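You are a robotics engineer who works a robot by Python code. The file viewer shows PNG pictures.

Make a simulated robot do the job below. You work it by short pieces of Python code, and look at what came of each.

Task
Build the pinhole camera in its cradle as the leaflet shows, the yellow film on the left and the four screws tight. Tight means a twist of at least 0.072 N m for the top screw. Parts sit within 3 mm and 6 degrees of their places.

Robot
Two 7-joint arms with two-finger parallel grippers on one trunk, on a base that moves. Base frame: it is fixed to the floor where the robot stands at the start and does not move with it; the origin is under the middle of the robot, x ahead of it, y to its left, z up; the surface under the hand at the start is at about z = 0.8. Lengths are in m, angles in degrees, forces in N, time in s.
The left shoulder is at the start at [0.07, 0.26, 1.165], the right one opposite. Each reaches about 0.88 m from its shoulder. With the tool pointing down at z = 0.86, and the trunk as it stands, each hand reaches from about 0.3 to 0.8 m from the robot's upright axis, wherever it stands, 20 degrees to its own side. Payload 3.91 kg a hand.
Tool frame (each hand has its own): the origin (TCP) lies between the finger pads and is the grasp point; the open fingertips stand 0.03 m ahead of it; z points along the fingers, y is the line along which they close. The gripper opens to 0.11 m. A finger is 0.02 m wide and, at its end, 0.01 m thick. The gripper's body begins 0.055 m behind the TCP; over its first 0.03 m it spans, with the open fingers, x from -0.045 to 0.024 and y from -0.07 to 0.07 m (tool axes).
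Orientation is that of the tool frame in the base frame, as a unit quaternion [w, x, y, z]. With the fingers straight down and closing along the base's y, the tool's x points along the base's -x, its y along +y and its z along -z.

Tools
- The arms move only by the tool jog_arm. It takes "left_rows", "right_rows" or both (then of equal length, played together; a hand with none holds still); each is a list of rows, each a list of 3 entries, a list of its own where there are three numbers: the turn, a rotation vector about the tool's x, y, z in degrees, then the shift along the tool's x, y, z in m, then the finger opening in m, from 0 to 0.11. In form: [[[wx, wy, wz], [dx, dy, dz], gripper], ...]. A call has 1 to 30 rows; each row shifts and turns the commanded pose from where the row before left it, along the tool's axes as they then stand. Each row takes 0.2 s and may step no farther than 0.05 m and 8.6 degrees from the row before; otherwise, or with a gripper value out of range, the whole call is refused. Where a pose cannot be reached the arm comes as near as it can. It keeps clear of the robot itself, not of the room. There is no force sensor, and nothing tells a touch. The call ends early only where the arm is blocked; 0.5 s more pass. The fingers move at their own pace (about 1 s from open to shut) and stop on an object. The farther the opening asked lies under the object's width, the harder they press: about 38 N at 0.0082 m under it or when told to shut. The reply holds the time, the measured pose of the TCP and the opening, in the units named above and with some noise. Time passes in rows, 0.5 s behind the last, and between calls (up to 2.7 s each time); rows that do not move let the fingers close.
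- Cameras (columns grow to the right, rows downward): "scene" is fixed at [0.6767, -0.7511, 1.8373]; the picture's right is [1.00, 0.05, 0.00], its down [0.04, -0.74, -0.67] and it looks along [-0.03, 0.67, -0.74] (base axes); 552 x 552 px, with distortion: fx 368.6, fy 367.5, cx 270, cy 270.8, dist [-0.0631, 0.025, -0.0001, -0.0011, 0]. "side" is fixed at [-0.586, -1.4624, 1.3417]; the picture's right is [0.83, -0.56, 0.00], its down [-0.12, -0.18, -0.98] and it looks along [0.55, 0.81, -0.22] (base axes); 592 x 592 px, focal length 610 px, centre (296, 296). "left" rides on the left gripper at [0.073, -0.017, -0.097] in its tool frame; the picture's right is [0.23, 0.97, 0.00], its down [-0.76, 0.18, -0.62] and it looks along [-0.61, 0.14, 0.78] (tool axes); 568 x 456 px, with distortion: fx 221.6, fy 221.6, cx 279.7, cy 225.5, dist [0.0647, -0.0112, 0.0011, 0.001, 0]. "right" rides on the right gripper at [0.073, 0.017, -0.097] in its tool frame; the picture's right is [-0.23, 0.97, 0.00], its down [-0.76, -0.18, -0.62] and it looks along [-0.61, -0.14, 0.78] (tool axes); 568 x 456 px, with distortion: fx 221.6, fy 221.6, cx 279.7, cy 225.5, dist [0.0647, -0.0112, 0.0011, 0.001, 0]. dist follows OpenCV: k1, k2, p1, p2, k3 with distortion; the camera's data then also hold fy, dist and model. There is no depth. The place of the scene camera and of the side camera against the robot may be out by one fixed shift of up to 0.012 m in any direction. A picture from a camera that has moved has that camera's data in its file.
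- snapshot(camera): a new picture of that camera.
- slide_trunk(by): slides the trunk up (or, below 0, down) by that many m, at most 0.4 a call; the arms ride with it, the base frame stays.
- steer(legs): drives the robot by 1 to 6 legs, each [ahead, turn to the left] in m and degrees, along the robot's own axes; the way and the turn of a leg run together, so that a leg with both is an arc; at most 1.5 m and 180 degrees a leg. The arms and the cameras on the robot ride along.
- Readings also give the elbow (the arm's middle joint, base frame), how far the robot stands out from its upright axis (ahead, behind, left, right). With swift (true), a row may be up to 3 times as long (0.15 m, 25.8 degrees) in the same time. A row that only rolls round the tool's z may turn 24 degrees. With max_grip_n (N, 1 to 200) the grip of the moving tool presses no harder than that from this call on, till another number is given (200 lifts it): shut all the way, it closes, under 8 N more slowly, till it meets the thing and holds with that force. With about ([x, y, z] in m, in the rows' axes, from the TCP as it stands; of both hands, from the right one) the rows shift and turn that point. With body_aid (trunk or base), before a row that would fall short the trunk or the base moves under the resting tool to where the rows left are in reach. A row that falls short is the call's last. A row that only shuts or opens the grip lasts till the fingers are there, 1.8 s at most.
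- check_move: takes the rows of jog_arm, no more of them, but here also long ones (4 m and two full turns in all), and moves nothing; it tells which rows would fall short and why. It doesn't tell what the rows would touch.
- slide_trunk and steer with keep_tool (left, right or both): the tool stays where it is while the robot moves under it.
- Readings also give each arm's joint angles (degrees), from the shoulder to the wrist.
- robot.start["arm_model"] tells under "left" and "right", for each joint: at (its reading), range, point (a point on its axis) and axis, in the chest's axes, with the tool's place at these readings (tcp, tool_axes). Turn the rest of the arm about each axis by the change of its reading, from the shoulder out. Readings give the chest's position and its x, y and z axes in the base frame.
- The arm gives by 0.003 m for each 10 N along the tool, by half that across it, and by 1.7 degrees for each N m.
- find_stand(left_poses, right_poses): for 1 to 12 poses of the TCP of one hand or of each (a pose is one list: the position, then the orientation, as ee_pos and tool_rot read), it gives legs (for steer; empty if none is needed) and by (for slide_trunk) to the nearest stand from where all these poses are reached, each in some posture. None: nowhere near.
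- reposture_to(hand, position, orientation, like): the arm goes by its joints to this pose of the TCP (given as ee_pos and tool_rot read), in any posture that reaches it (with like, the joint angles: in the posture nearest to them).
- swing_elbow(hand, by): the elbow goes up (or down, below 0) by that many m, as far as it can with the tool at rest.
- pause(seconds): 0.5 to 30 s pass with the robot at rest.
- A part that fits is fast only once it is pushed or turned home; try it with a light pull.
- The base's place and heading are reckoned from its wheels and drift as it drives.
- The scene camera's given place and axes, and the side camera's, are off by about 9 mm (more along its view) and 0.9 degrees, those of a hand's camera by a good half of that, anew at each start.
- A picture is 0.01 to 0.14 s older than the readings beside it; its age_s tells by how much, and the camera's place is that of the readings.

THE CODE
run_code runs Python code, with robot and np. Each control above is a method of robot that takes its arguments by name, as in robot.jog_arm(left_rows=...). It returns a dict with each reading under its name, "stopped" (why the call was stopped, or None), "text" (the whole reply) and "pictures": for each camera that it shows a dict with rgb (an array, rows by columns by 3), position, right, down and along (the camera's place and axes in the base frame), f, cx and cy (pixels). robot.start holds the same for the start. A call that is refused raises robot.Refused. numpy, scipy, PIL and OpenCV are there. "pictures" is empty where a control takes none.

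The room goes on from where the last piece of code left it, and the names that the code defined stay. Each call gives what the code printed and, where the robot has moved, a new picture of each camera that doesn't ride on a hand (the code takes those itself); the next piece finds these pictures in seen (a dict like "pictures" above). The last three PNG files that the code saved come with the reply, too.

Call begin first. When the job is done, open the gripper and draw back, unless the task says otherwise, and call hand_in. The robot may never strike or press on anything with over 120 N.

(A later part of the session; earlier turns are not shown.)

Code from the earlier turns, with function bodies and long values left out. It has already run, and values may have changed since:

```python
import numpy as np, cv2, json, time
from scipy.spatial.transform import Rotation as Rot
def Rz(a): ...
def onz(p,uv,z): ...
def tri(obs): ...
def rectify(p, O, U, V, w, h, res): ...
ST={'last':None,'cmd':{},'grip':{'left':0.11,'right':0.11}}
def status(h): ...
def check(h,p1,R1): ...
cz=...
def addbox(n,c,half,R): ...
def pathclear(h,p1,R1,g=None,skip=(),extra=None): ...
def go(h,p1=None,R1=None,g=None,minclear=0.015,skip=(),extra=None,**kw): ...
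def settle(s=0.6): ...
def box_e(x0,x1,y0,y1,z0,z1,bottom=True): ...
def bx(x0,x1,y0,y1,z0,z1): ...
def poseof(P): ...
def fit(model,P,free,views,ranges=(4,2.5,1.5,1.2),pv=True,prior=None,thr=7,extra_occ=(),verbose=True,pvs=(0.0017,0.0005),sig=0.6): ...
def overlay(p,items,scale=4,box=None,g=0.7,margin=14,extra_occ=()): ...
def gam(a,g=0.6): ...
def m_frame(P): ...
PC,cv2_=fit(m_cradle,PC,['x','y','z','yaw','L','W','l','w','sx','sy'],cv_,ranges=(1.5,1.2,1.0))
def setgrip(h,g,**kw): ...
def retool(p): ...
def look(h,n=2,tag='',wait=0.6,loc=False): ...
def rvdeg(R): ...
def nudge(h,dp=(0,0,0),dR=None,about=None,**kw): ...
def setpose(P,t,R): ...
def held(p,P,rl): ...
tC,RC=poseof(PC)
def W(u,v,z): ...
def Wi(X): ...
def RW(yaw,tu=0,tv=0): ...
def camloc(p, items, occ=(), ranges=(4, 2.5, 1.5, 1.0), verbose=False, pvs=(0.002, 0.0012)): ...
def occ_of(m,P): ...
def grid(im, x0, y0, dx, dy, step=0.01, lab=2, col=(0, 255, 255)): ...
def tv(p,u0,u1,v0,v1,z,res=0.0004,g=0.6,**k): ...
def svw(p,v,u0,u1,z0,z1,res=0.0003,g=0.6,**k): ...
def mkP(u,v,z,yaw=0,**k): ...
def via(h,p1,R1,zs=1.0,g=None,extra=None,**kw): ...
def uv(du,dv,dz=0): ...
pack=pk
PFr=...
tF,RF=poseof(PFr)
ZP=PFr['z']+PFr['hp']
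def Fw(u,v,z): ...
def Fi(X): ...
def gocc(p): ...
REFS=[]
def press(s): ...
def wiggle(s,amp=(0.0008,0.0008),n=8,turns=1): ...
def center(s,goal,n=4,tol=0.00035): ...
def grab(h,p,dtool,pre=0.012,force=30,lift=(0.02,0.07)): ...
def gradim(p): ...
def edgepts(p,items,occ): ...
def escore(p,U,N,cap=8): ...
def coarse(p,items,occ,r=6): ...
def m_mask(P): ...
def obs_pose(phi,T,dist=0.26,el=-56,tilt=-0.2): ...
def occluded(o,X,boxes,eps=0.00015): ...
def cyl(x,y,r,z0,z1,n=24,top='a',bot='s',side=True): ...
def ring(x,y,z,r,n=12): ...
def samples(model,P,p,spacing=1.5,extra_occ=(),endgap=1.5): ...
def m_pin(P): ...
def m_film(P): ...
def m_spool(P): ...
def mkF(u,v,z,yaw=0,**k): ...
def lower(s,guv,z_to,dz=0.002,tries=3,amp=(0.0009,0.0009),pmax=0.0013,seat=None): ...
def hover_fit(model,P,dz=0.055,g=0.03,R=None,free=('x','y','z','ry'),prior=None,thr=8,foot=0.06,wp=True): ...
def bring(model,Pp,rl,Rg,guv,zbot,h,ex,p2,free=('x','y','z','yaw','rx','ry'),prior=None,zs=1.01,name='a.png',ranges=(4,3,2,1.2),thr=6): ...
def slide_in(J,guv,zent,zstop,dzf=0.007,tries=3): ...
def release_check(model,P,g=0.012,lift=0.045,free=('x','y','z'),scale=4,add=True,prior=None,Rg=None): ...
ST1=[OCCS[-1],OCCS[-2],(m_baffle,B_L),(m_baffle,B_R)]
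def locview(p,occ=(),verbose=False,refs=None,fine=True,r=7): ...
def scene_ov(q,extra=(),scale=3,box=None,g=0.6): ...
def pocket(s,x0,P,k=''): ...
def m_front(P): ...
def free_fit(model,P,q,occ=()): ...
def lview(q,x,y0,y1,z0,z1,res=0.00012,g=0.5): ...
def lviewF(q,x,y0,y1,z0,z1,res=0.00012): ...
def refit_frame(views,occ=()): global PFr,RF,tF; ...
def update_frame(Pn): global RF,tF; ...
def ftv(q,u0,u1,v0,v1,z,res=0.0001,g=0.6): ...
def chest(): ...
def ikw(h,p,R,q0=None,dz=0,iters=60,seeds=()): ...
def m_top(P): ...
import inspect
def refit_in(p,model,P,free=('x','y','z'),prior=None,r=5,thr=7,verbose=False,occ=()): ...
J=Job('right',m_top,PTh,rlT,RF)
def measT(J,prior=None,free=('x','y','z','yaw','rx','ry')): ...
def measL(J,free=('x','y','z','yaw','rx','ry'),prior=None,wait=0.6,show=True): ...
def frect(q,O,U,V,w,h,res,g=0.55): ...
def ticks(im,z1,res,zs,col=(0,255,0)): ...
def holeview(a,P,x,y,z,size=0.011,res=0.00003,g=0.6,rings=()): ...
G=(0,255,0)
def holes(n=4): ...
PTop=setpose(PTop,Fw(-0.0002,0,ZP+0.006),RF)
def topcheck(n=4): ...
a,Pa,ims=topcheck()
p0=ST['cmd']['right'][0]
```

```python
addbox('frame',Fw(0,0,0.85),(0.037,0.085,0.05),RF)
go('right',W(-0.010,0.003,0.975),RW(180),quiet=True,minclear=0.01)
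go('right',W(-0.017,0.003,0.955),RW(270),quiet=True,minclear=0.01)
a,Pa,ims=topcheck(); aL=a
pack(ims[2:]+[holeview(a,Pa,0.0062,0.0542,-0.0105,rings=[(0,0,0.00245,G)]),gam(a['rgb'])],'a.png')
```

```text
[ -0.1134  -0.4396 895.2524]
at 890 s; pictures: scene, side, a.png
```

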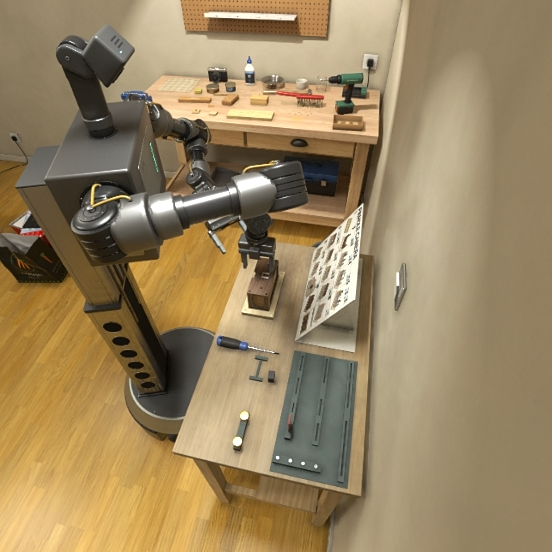

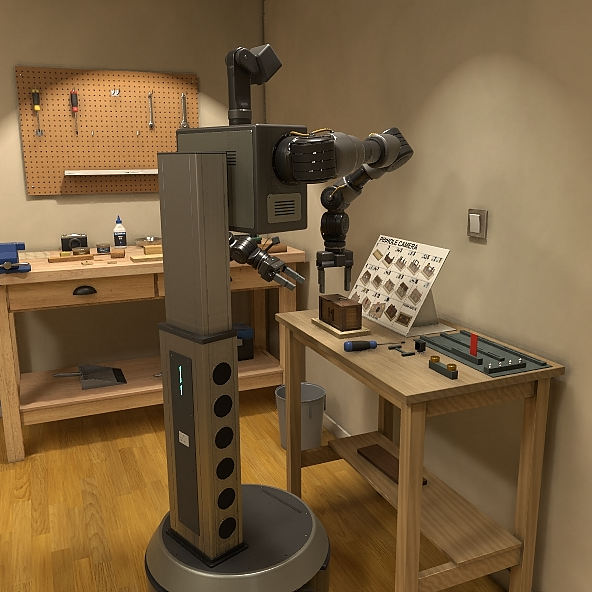

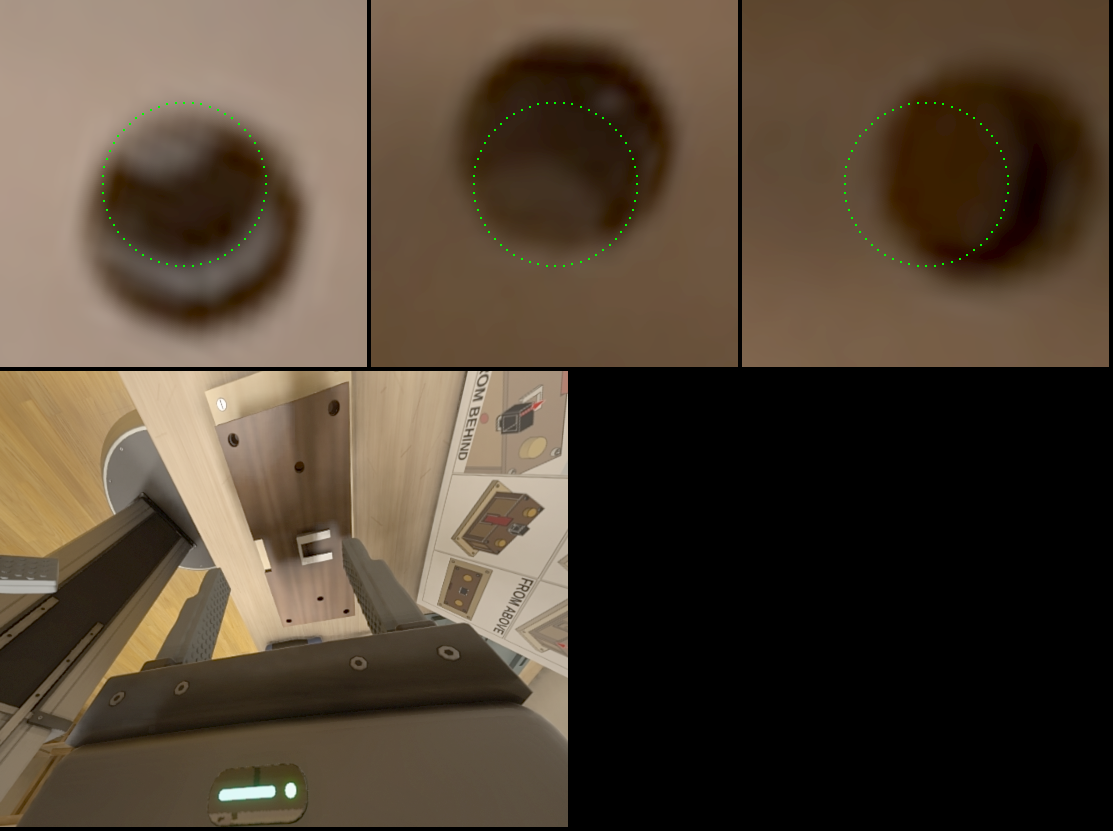

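```python
PTop=setpose(PTop,Fw(0,0,ZP+0.006),RF); PTop['t']=0.006; PTop['hr']=0.00315
REFS[:]=[(m_top,PTop),(m_frame,PFr)]; ST1[:]=[]
q=locview(aL,verbose=True); print(q['score'],q['npts'])
go('right',W(0.0,-0.05,0.99),RW(200),quiet=True)
go('right',W(0.1,-0.28,0.99),RW(150),g=0.06,quiet=True)
go('right',W(0.21,-0.50,0.96),RW(90),quiet=True)
s1=look('right')
go('right',W(0.21,-0.52,0.90),RW(90),quiet=True,minclear=0.01); s2=look('right',n=4); status('right')
pack([gam(s1['rgb']),gam(s2['rgb']),cv2.resize(gam(s2['rgb'])[20:220,130:430],None,fx=4,fy=4,interpolation=cv2.INTER_CUBIC)],'a.png')
```

```text
fit n [889] med px 0.167
  
fit n [667] med px 0.196
  
0.8210296078964919 459
right t 899.5 pos [ 0.7225 -0.4809  0.8989] err mm [ 0.4  1.6 -1.1] rot err [ 0.1   0.23 -0.1 ] open 0.0597 J [81.8, 67.3, -119.5, 78.4, -53.3, 4.1, 33.9] stop None
at 900 s; pictures: scene, side, a.png
```

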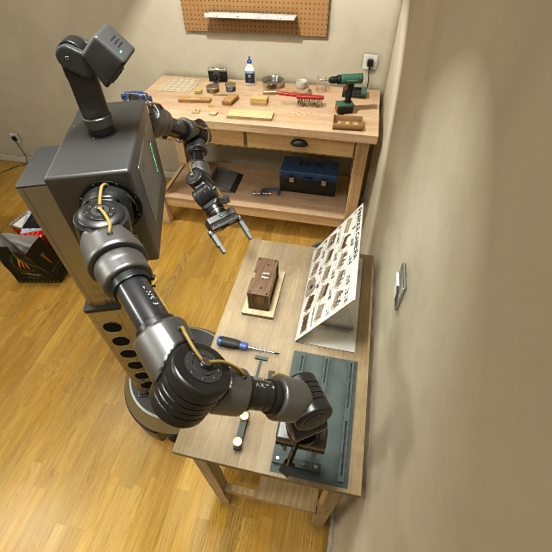

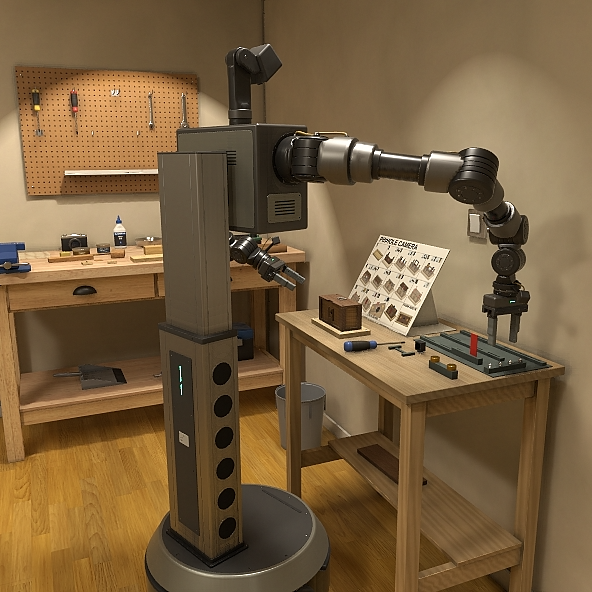

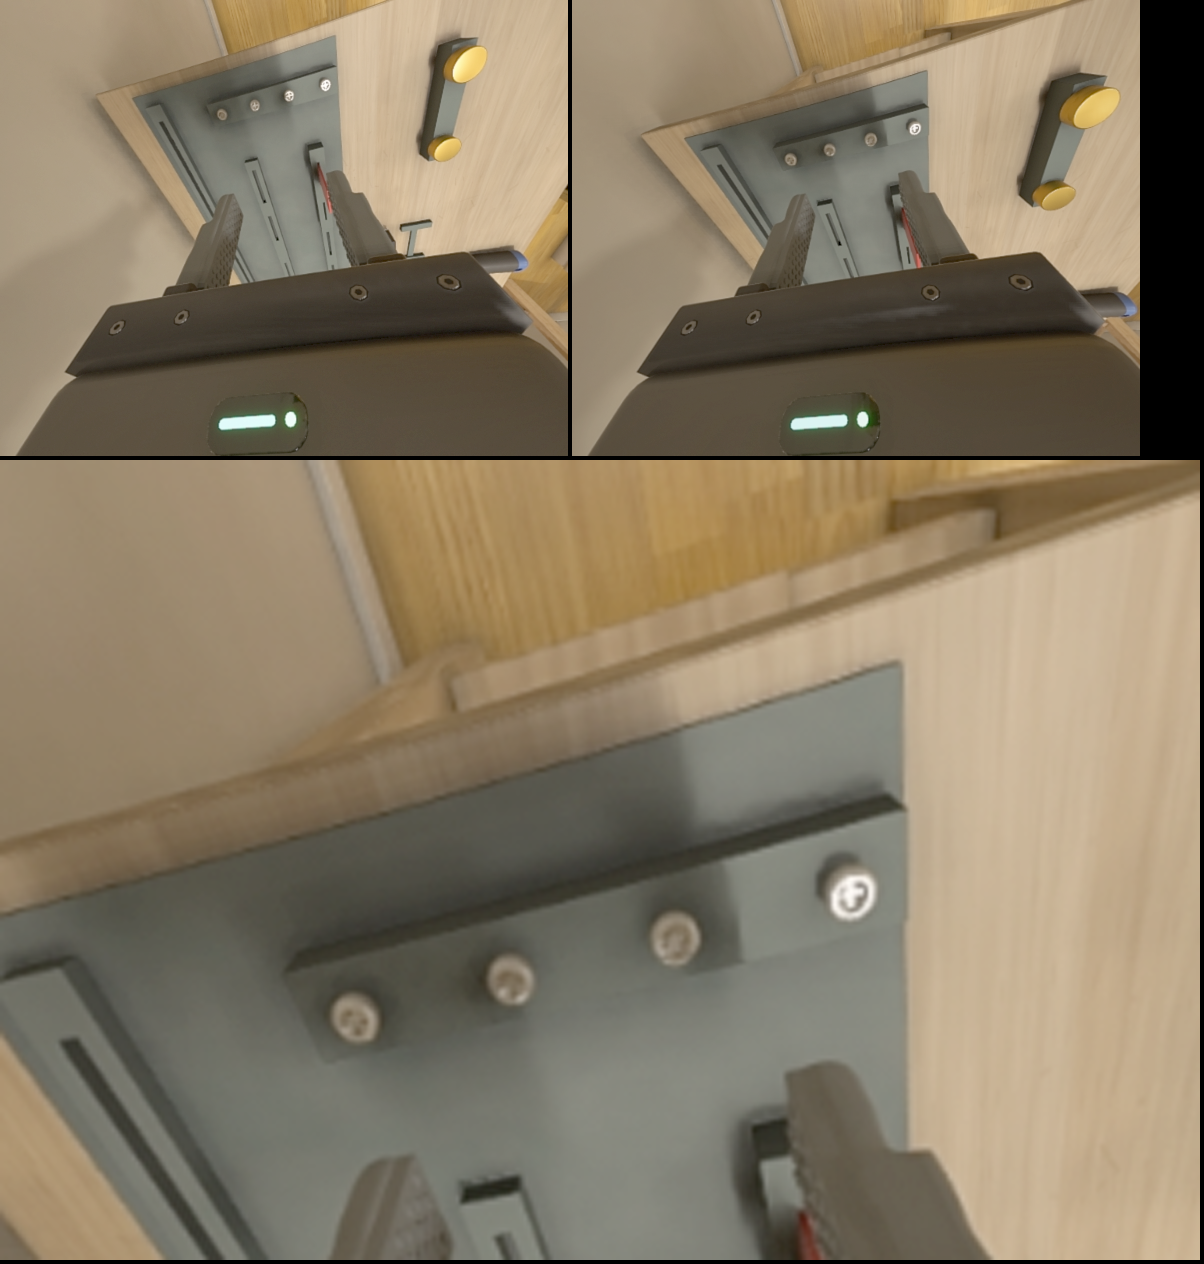

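```python
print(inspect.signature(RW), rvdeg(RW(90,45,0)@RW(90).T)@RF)
Rtilt=Rot.from_rotvec(RF@np.array([50.,0,0]),degrees=True).as_matrix()@RW(90); print('z axis',Rtilt[:,2]@RF)
px=[(218.7,160.0),(257.5,150.0),(298.7,139.5),(343,128.8)]
px1=[(221.5,115),(255,105.5),(289.3,96),(325.5,85.3)]
for a_,b_ in zip(px,px1):
    X,e=tri([(s2,np.array(a_)-0.4),(s1,b_)]); print(Wi(X),e, Wi(onz(s2,np.array(a_)-0.4,0.823)))
print(pathclear('right',W(0.21,-0.56,0.87),Rtilt), check('right',W(0.21,-0.56,0.87),Rtilt))
```

```text
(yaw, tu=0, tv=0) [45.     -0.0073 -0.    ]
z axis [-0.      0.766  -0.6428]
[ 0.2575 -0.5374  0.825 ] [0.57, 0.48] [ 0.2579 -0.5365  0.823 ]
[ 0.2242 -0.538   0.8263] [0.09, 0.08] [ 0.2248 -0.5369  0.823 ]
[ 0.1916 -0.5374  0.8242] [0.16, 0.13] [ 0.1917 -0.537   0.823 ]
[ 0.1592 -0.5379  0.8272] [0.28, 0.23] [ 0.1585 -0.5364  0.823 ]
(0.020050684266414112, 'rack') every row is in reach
at 900 s; pictures: scene, side
```

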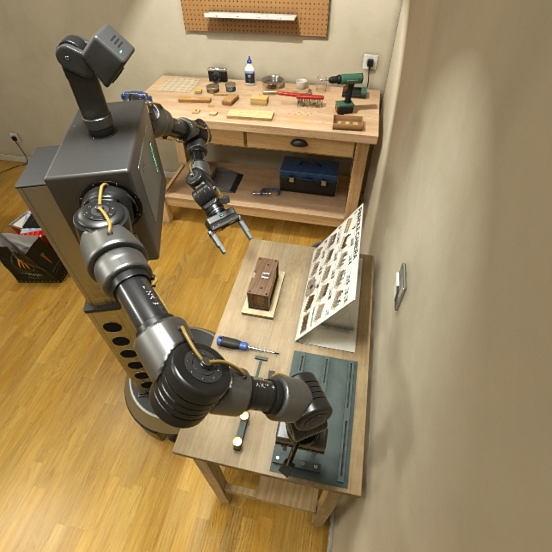

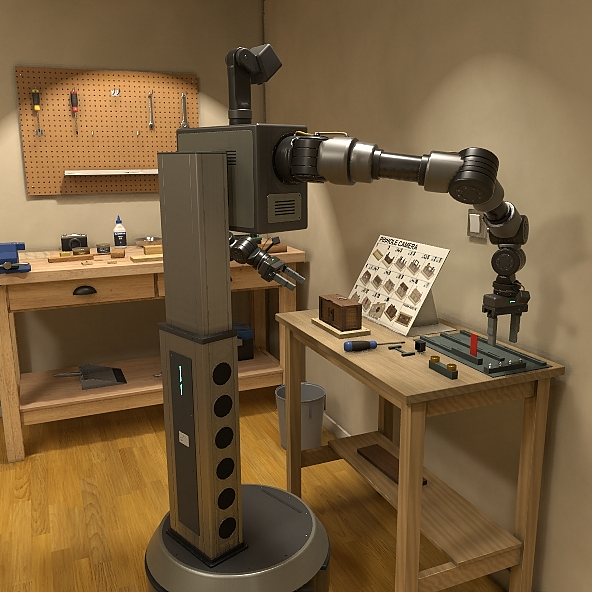

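```python
go('right',W(0.21,-0.55,0.90),Rtilt,quiet=True)
go('right',W(0.20,-0.535,0.872),Rtilt,quiet=True,step=0.02); status('right')
s3=look('right',n=6); print(Wi(s3['position']))
pack([gam(s3['rgb']),svw(s3,-0.5372,0.14,0.28,0.795,0.84,res=0.0001)],'a.png')
```

```text
right t 902.3 pos [ 0.7097 -0.495   0.8698] err mm [ 0.1  0.5 -2.2] rot err [ 0.01  0.14 -0.3 ] open 0.0597 J [48.1, 63.2, -101.7, 37.5, -22.1, 72.3, 23.7] stop None
[ 0.1814 -0.66    0.8733]
at 903 s; pictures: scene, side, a.png
```

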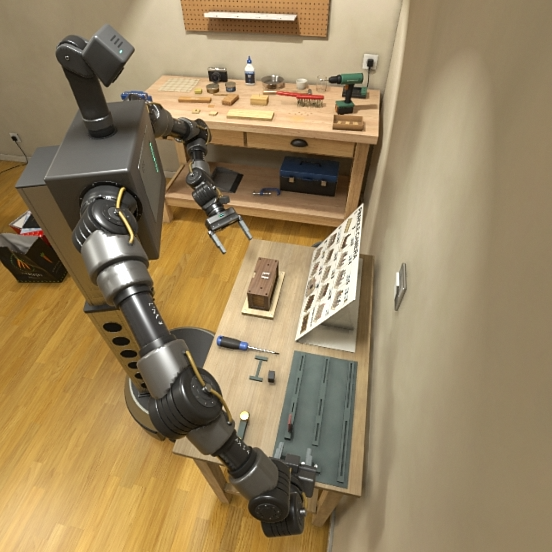

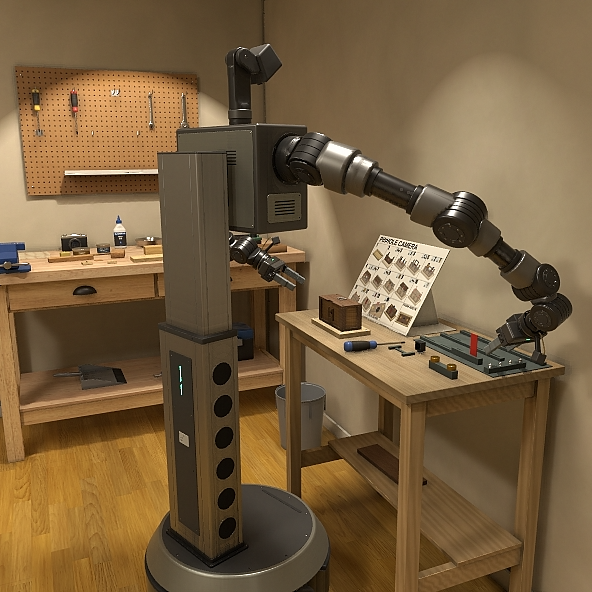

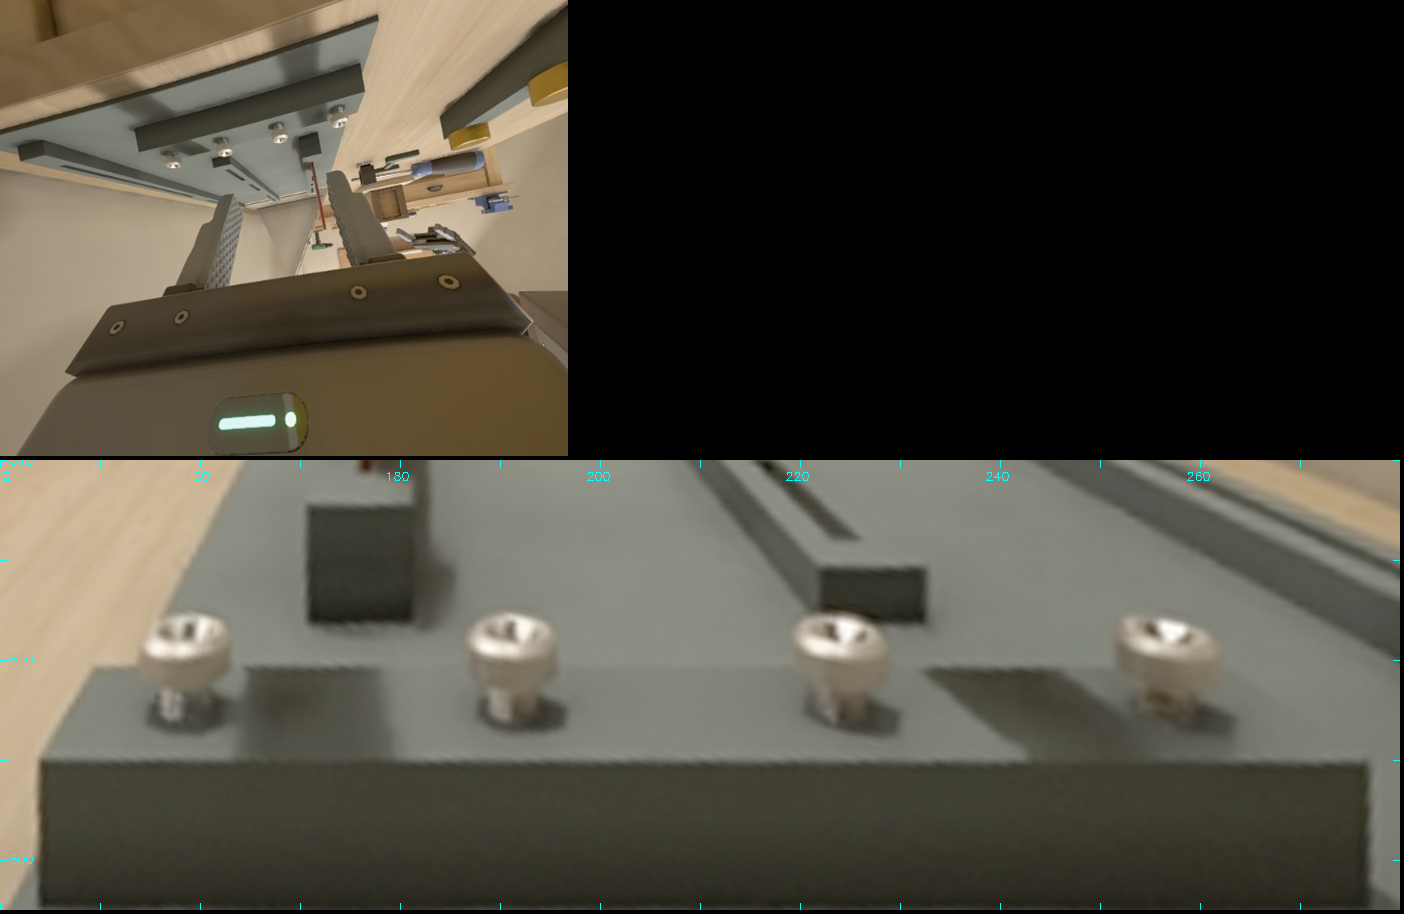

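```python
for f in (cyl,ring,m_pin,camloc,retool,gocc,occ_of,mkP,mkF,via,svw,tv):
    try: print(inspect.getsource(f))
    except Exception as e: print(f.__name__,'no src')
def m_box(P):
    a,b,h=P['W']/2,P['L']/2,P['h']
    return box_e(-a,a,-b,b,-h,0),[bx(-a,a,-b,b,-h,0)]
PB=mkP(0.208,-0.5372,0.8145,W=0.122,L=0.02,h=0.0135)
for k in range(2):
    PB,vs=fit(m_box,PB,['x','y','z','yaw','W','L','h'],[s1,s2,s3],ranges=(6,4,2.5,1.5),thr=5,pvs=(0.0017,0.001))
print(Wi(poseof(PB)[0]))
pack([overlay(v,[(m_box,PB)],4) for v in vs],'a.png')
```

```text
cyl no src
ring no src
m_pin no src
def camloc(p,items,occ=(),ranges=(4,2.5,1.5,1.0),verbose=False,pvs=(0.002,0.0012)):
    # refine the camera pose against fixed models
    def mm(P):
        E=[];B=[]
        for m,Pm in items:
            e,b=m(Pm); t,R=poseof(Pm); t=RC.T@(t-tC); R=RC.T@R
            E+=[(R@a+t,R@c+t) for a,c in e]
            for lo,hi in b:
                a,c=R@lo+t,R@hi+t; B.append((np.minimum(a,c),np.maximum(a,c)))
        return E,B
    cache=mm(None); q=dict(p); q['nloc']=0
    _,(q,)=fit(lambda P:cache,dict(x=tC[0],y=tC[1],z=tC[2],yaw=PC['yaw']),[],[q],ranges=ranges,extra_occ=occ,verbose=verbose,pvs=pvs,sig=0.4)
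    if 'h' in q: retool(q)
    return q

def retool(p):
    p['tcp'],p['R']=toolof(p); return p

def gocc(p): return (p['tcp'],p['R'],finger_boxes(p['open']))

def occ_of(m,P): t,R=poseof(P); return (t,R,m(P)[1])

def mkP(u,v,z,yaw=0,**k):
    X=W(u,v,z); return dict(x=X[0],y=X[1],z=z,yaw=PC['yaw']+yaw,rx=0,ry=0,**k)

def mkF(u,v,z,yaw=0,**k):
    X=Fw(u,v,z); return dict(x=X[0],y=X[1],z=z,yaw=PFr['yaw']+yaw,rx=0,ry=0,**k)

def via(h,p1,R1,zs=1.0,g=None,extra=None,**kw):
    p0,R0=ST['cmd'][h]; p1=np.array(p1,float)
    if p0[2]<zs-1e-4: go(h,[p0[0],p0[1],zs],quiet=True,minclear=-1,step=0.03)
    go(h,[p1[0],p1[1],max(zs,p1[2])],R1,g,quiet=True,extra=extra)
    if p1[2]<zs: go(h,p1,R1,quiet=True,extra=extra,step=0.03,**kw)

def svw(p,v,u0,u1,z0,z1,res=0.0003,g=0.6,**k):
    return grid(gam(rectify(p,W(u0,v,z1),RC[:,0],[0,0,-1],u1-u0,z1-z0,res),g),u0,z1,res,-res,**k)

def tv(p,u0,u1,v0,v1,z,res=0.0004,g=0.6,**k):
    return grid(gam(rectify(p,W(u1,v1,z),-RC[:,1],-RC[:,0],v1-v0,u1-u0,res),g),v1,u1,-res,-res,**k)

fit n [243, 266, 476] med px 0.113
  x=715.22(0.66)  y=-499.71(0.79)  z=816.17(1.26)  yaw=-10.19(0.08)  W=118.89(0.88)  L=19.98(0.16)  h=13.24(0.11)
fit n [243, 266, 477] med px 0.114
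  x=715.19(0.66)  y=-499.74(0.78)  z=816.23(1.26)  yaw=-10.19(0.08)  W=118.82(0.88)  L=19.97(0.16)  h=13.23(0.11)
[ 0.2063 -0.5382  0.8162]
at 903 s; pictures: a.png
```

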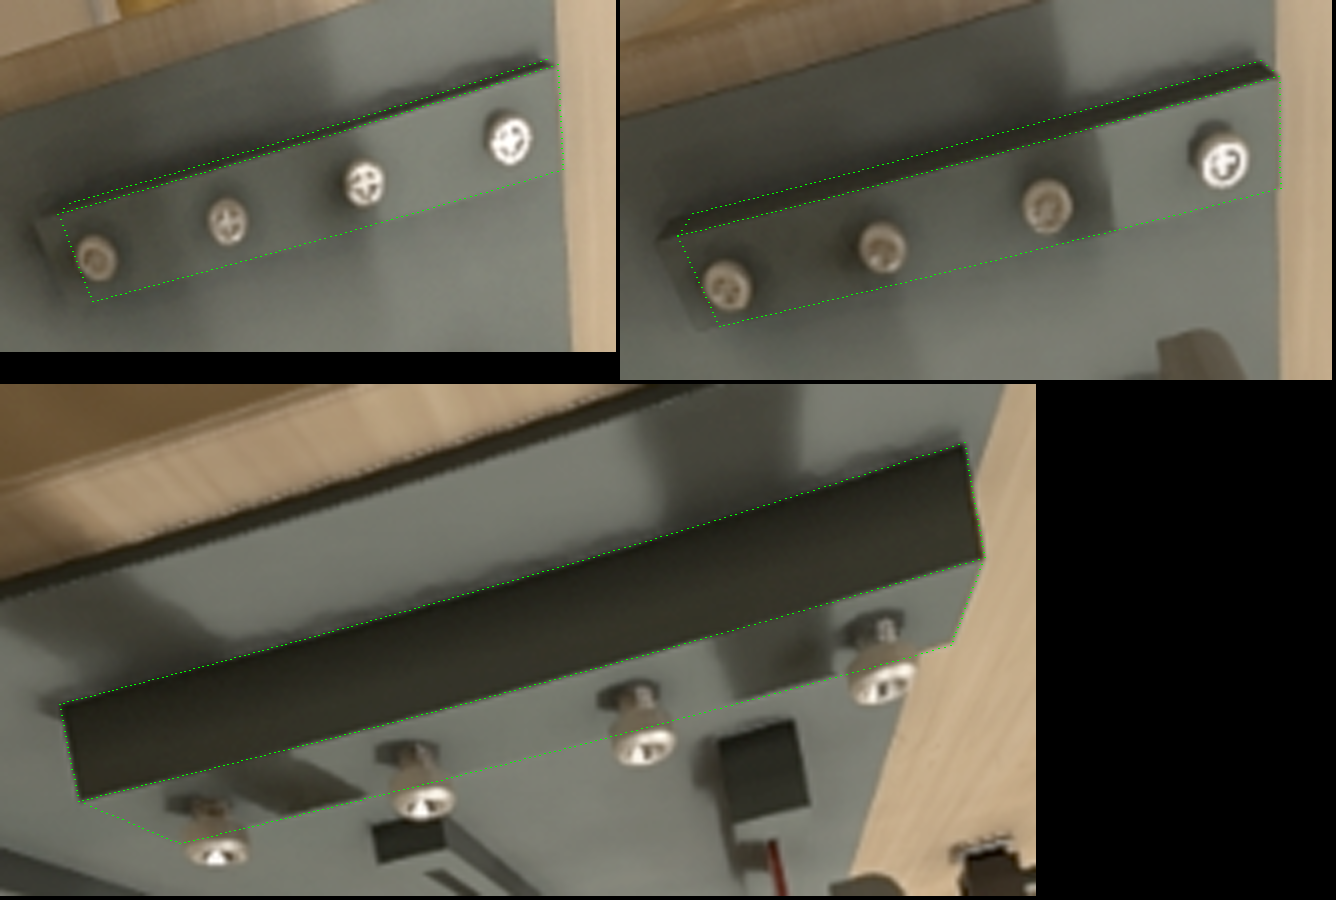

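```python
PB=mkP(0.2085,-0.5378,0.8155,W=0.1235,L=0.02,h=0.0133)
for k in range(2):
    PB,vs=fit(m_box,PB,['x','y','z','yaw','W','L','h'],[s1,s2,s3],ranges=(4,2.5,1.5),thr=3,pvs=(0.0017,0.001))
print(Wi(poseof(PB)[0]))
E,B=cyl(0,0,0.0045,-0.004,0); print(len(E),len(B),B[:2],E[:2])
tB,RB=poseof(PB)
def brect(q,O,U,V,w,h,res,g=0.6): return gam(rectify(q,tB+RB@np.array(O,float),RB@np.array(U,float),RB@np.array(V,float),w,h,res),g)
i1=grid(brect(vs[2],(-0.065,0,0.015),(1,0,0),(0,0,-1),0.13,0.02,0.0001),-0.065,0.015,0.0001,-0.0001,step=0.005)
i2=grid(brect(vs[1],(-0.065,0.012,0.0085),(1,0,0),(0,-1,0),0.13,0.024,0.0001),-0.065,0.012,0.0001,-0.0001,step=0.005)
i3=grid(brect(vs[0],(-0.065,0.012,0.0085),(1,0,0),(0,-1,0),0.13,0.024,0.0001),-0.065,0.012,0.0001,-0.0001,step=0.005)
pack([i1,i2,i3]+[overlay(v,[(m_box,PB)],3) for v in vs],'a.png')
```

```text
fit n [266, 321, 490] med px 0.085
  x=717.94(0.67)  y=-498.07(0.80)  z=814.67(1.27)  yaw=-10.19(0.08)  W=125.02(0.95)  L=20.17(0.16)  h=13.94(0.12)
fit n [264, 320, 491] med px 0.091
  x=717.72(0.68)  y=-498.31(0.81)  z=814.96(1.28)  yaw=-10.19(0.08)  W=124.47(0.98)  L=20.11(0.16)  h=13.87(0.12)
[ 0.2085 -0.5364  0.815 ]
84 1 [(0, 0, 0.0045, -0.004, 0)] [(array([0.0045, 0.    , 0.    ]), array([0.0044, 0.0012, 0.    ]), 'a'), (array([ 0.0045,  0.    , -0.004 ]), array([ 0.0044,  0.0012, -0.004 ]), 's')]
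at 903 s; pictures: a.png
```

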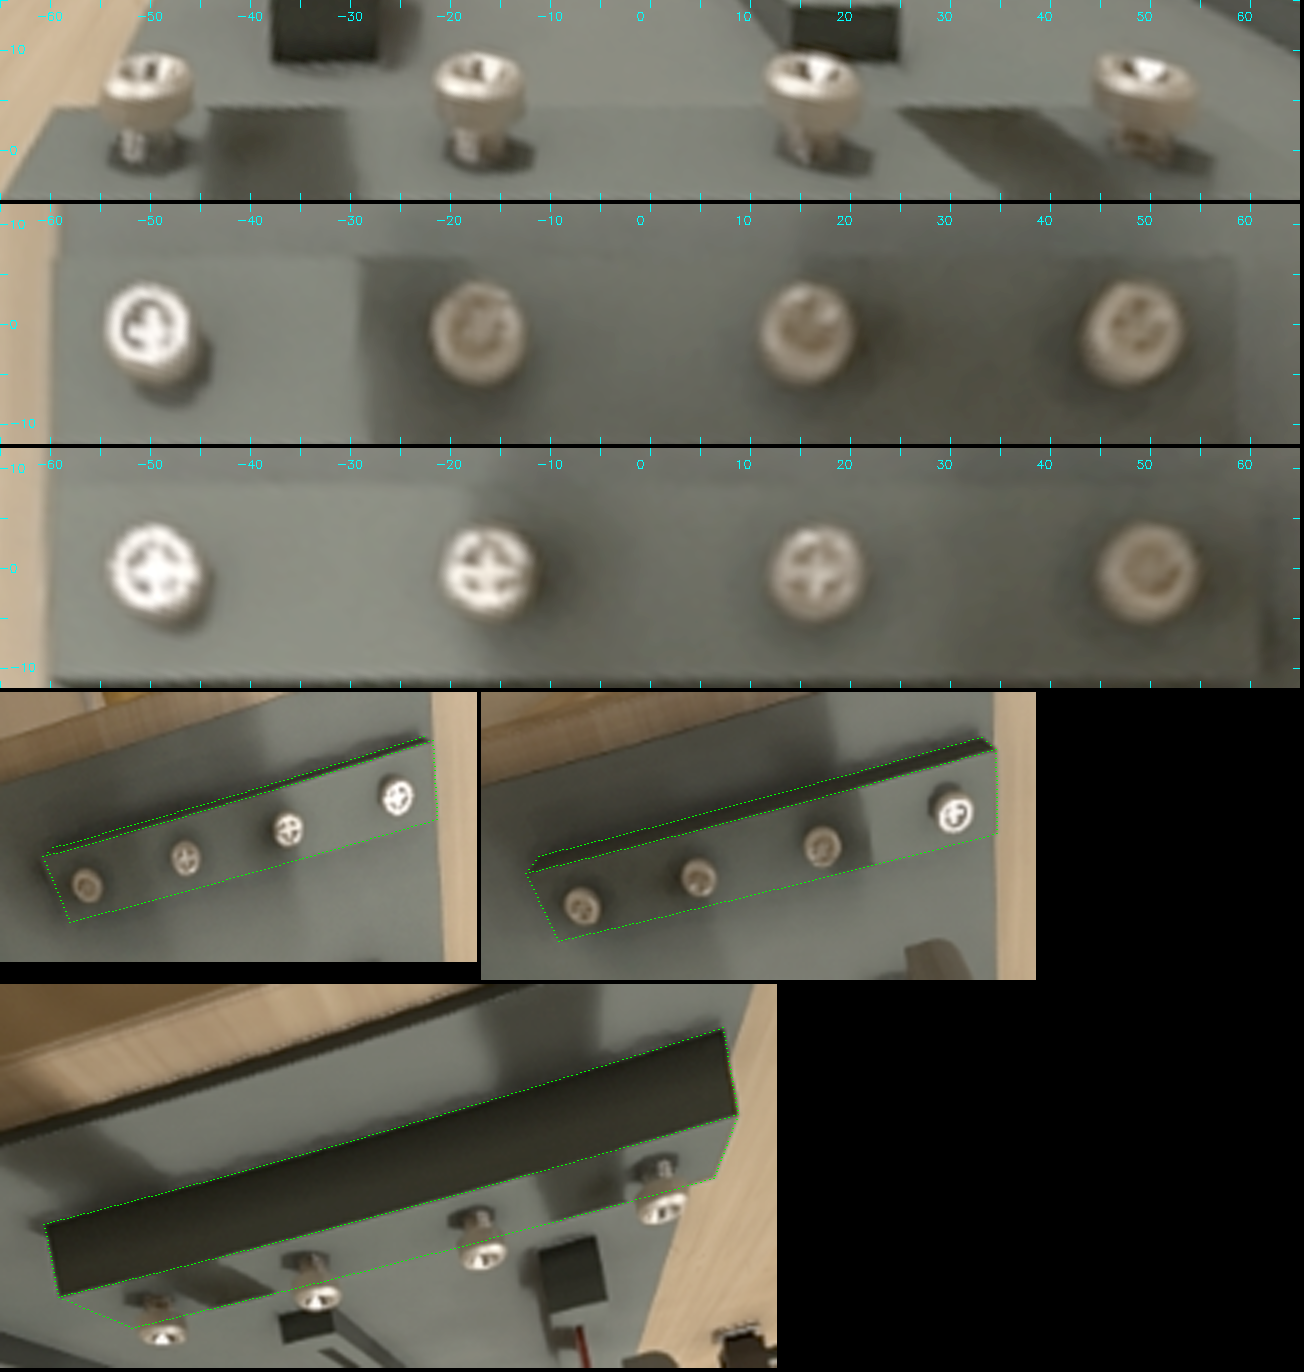

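```python
def m_screw(P):
    E,B=cyl(0,0,P['r'],-P['hh'],0,n=16)
    e,b=cyl(0,0,P['rs'],-P['Ls'],-P['hh'],n=16,top='s')
    return E+e,B+b
def m_head(P): return cyl(0,0,P['r'],-P['hh'],0,n=16)
SC=[]
for k,x in enumerate([-0.050,-0.017,0.016,0.049]):
    X=tB+RB@[x,0,0.008]; P=dict(x=X[0],y=X[1],z=X[2],yaw=PB['yaw'],rx=0,ry=0,r=0.0045,hh=0.004,rs=0.0024,Ls=0.018)
    P,_=fit(m_head,P,['x','y','z','r','hh'],vs,pv=False,ranges=(2,1.5,1),thr=5,prior=dict(r=0.0002,hh=0.0005)); print((RB.T@(poseof(P)[0]-tB)*1000).round(2))
    SC.append(P)
pack([overlay(v,[(m_head,P) for P in SC],5,margin=8) for v in vs],'a.png')
```

```text
fit n [27, 25, 28] med px 0.334
  x=668.49(0.11)  y=-489.23(0.16)  z=822.84(0.20)  r=4.11(0.08)  hh=4.18(0.25)
[-50.06   0.23   7.88]
fit n [26, 24, 28] med px 0.424
  x=700.82(0.11)  y=-495.16(0.18)  z=822.53(0.21)  r=4.39(0.08)  hh=3.73(0.26)
[-17.19   0.1    7.57]
fit n [27, 27, 26] med px 0.412
  x=733.72(0.17)  y=-501.44(0.17)  z=822.61(0.22)  r=4.46(0.09)  hh=3.84(0.28)
[16.3  -0.25  7.65]
fit n [27, 25, 29] med px 0.483
  x=766.40(0.21)  y=-506.94(0.16)  z=822.08(0.18)  r=4.47(0.09)  hh=3.79(0.26)
[49.44  0.11  7.12]
at 903 s; pictures: a.png
```

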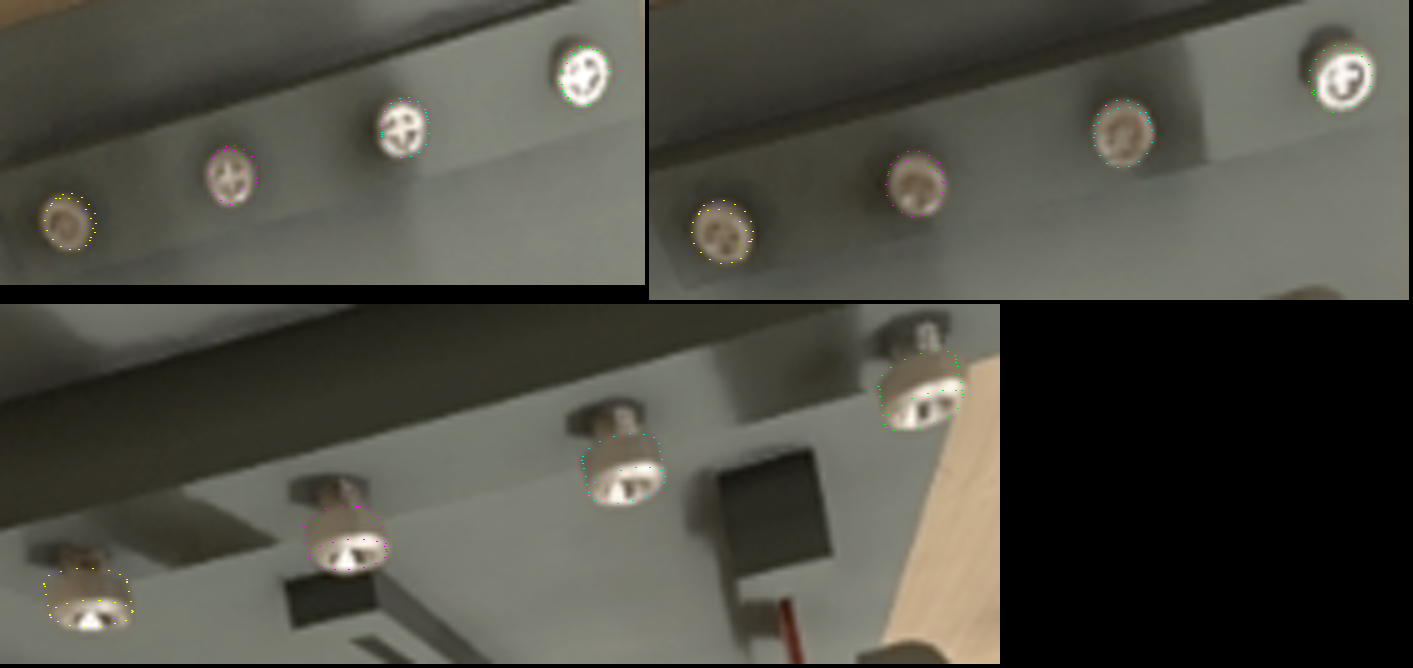

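```python
SC=[]
for x in [-0.0498,-0.0167,0.0164,0.0495]:
    X=tB+RB@[x,0,0.0077]; SC.append(dict(x=X[0],y=X[1],z=X[2],yaw=PB['yaw'],rx=0,ry=0,r=0.00435,hh=0.0038,rs=0.0024,Ls=0.018))
def locto(p,items,occ=(),r=6,ranges=(2.5,1.8,1.3,1.0),pvs=(0.001,0.002)):
    gradim(p); sh=coarse(p,items,list(occ),r); q=dict(p); q['position']=p['position']-sh; retool(q)
    q=camloc(q,items,list(occ),ranges=ranges,pvs=pvs); U,N,X=edgepts(q,items,list(occ)); q['score']=escore(q,U,N,20); q['npts']=len(U)
    return q
LEFTS=[0,1,2,3]
def screw_in_tool(k,n=2):
    p=look('right',n=n); items=[(m_box,PB)]+[(m_head,SC[j]) for j in LEFTS]
    q=locto(p,items); d=q['R'].T@(poseof(SC[k])[0]-q['tcp']); print('head in tool',(d*1000).round(2),'score',round(q['score'],2),q['npts'],'vis-cmd',((q['tcp']-ST['cmd']['right'][0])*1000).round(1))
    return q,d,items
go('right',W(0.19,-0.55,0.90),Rtilt,quiet=True)
t0=poseof(SC[0])[0]
go('right',t0+[0,0,0.07],RW(90),g=0.02,quiet=True,minclear=0.01)
go('right',t0+[0,0,0.042],quiet=True,minclear=0.003,step=0.015)
q,d,items=screw_in_tool(0)
nudge('right',q['R']@(d-np.array([0,-0.0002,0.033])),step=0.005)
q,d,items=screw_in_tool(0)
pack([gam(q['rgb']),overlay(q,items,4)],'a.png')
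```

```text
Traceback (most recent call last):
  File "code133", line 11, in screw_in_tool
    q=locto(p,items); d=q['R'].T@(poseof(SC[k])[0]-q['tcp']); print('head in tool',(d*1000).round(2),'score',round(q['score'],2),q['npts'],'vis-cmd',((q['tcp']-ST['cmd']['right'][0])*1000).round(1))
  File "code133", line 6, in locto
    q=camloc(q,items,list(occ),ranges=ranges,pvs=pvs); U,N,X=edgepts(q,items,list(occ)); q['score']=escore(q,U,N,20); q['npts']=len(U)
  File "code30", line 30, in camloc
    cache=mm(None); q=dict(p); q['nloc']=0
  File "code30", line 26, in mm
    E+=[(R@a+t,R@c+t) for a,c in e]
                          ^^^
ValueError: too many values to unpack (expected 2)
at 907 s; pictures: scene, side
```

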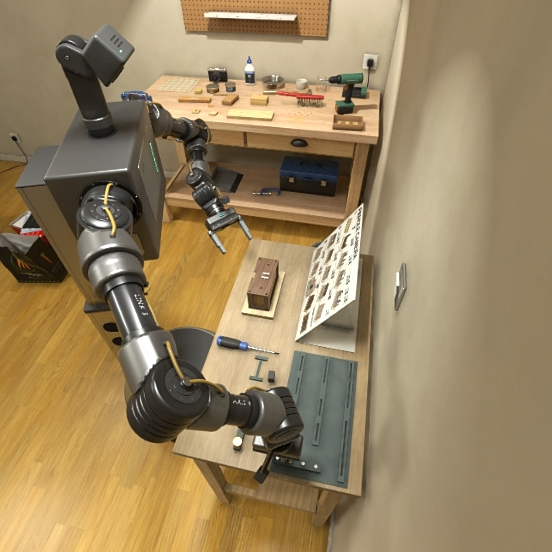

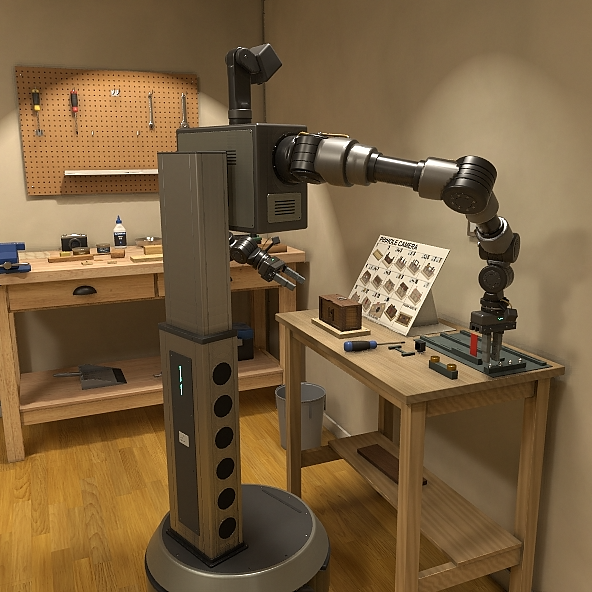

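```python
def camloc(p,items,occ=(),ranges=(4,2.5,1.5,1.0),verbose=False,pvs=(0.002,0.0012),thr=7):
    E=[];B=[]
    for m,Pm in items:
        e,b=m(Pm); t,R=poseof(Pm); t=RC.T@(t-tC); R=RC.T@R
        E+=[(R@x[0]+t,R@x[1]+t)+tuple(x[2:]) for x in e]
        for x in b:
            if len(x)==2:
                a,c=R@x[0]+t,R@x[1]+t; B.append((np.minimum(a,c),np.maximum(a,c)))
            else:
                c=R@np.array([x[0],x[1],0])+t; B.append((c[0],c[1],x[2],x[3]+c[2],x[4]+c[2]))
    cache=(E,B); q=dict(p); q['nloc']=0
    _,(q,)=fit(lambda P:cache,dict(x=tC[0],y=tC[1],z=tC[2],yaw=PC['yaw']),[],[q],ranges=ranges,extra_occ=occ,verbose=verbose,pvs=pvs,sig=0.4,thr=thr)
    if 'h' in q: retool(q)
    return q
q,d,items=screw_in_tool(0)
pack([gam(q['rgb']),overlay(q,items,5)],'a.png')
```

```text
head in tool [ 1.3   0.02 39.01] score 0.55 332 vis-cmd [ 0.4  1.2 -3. ]
at 908 s; pictures: scene, side, a.png
```

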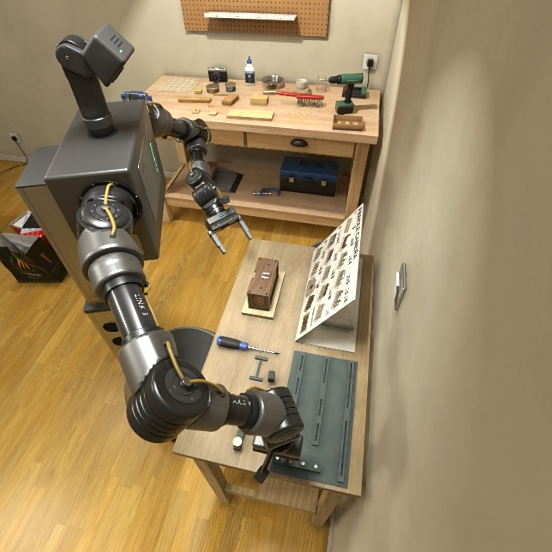

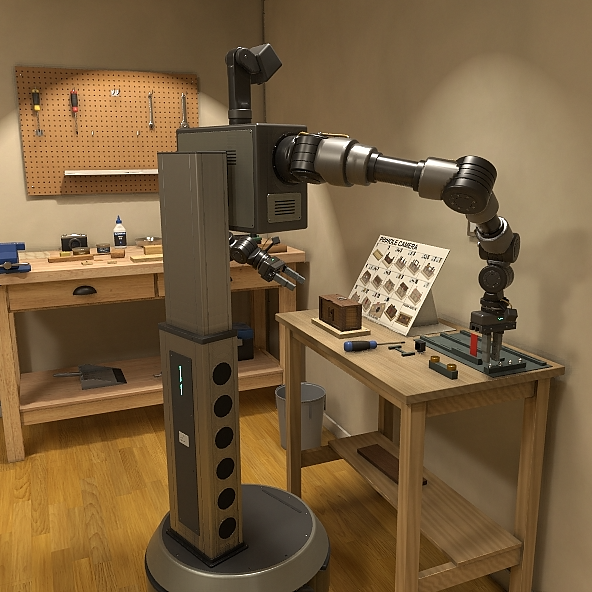

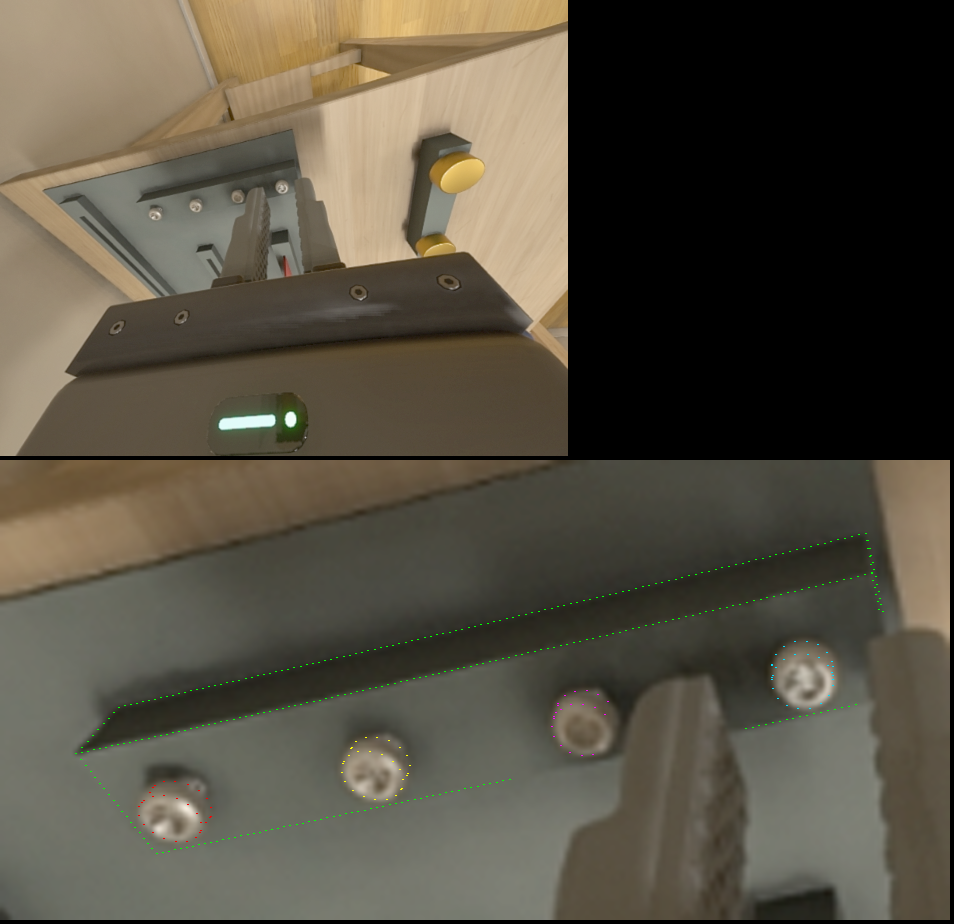

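```python
goal=np.array([0,-0.0002,0.0252])
nudge('right',q['R']@(d-goal-[0,0,0.004]),step=0.005)
q,d,items=screw_in_tool(0)
nudge('right',q['R']@(d-goal),step=0.003)
q,d,items=screw_in_tool(0)
setgrip('right',0.013); o=setgrip('right',0.0,max_grip_n=20); print(o)
q1,d1,items=screw_in_tool(0)
nudge('right',(0,0,0.008),step=0.003); a1=look('right',wait=0.4)
nudge('right',(0,0,0.022),step=0.005); a2=look('right',n=4); print(a2['open'])
def cz(p,box=(250,165,315,225),s=8,g=0.6): return cv2.resize(gam(p['rgb'][box[1]:box[3],box[0]:box[2]],g),None,fx=s,fy=s,interpolation=cv2.INTER_CUBIC)
pack([cz(x,s=7) for x in (q,q1,a1,a2)],'a.png',W=1000)
```

```text
head in tool [-0.42 -0.54 29.47] score 0.52 311 vis-cmd [ 0.1  0.9 -2.7]
head in tool [ 0.29 -0.74 25.56] score 0.52 306 vis-cmd [-0.4  1.3 -2.4]
0.008
head in tool [-0.07 -0.64 25.4 ] score 0.52 286 vis-cmd [-0.3  1.  -2.5]
Traceback (most recent call last):
  File "code135", line 8, in <module>
    nudge('right',(0,0,0.008),step=0.003); a1=look('right',wait=0.4)
                                              ~~~~^^^^^^^^^^^^^^^^^^
  File "code28", line 6, in look
    p=view(h,n,tag,wait); p['rd']=(p['tcp'],p['R'])
Refused: 0.4 is not a number from 0.5 to 30
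at 913 s; pictures: scene, side
```

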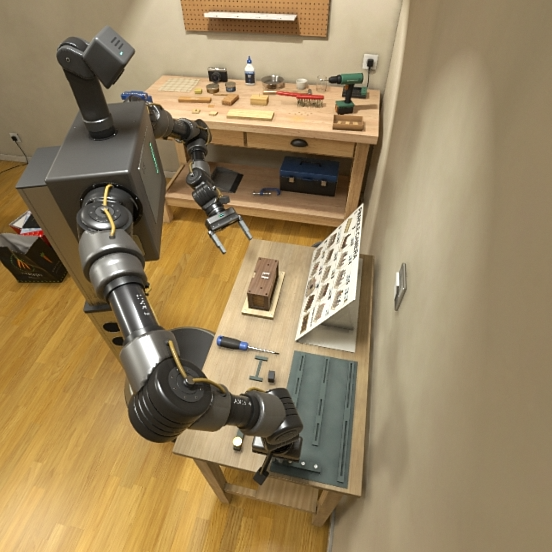

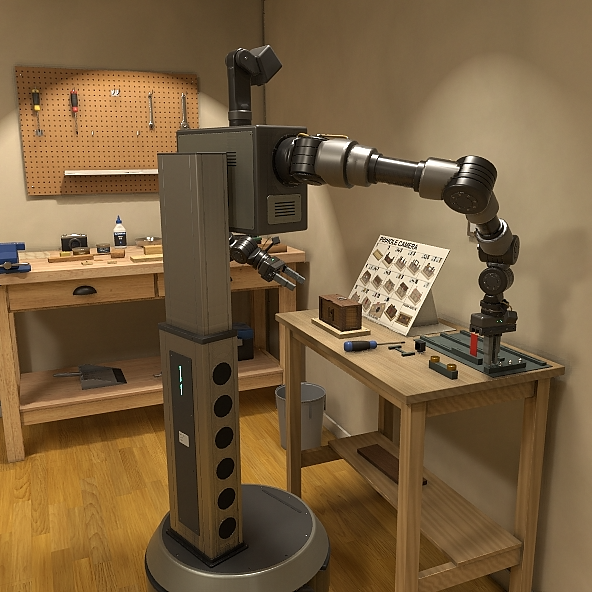

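```python
a1=look('right')
nudge('right',(0,0,0.022),step=0.005); a2=look('right',n=4); print(a2['open'])
def cz(p,box=(250,165,315,225),s=8,g=0.6): return cv2.resize(gam(p['rgb'][box[1]:box[3],box[0]:box[2]],g),None,fx=s,fy=s,interpolation=cv2.INTER_CUBIC)
pack([cz(x,s=8) for x in (q,q1,a1,a2)],'a.png',W=1100)
```

```text
0.0079
at 916 s; pictures: scene, side, a.png
```

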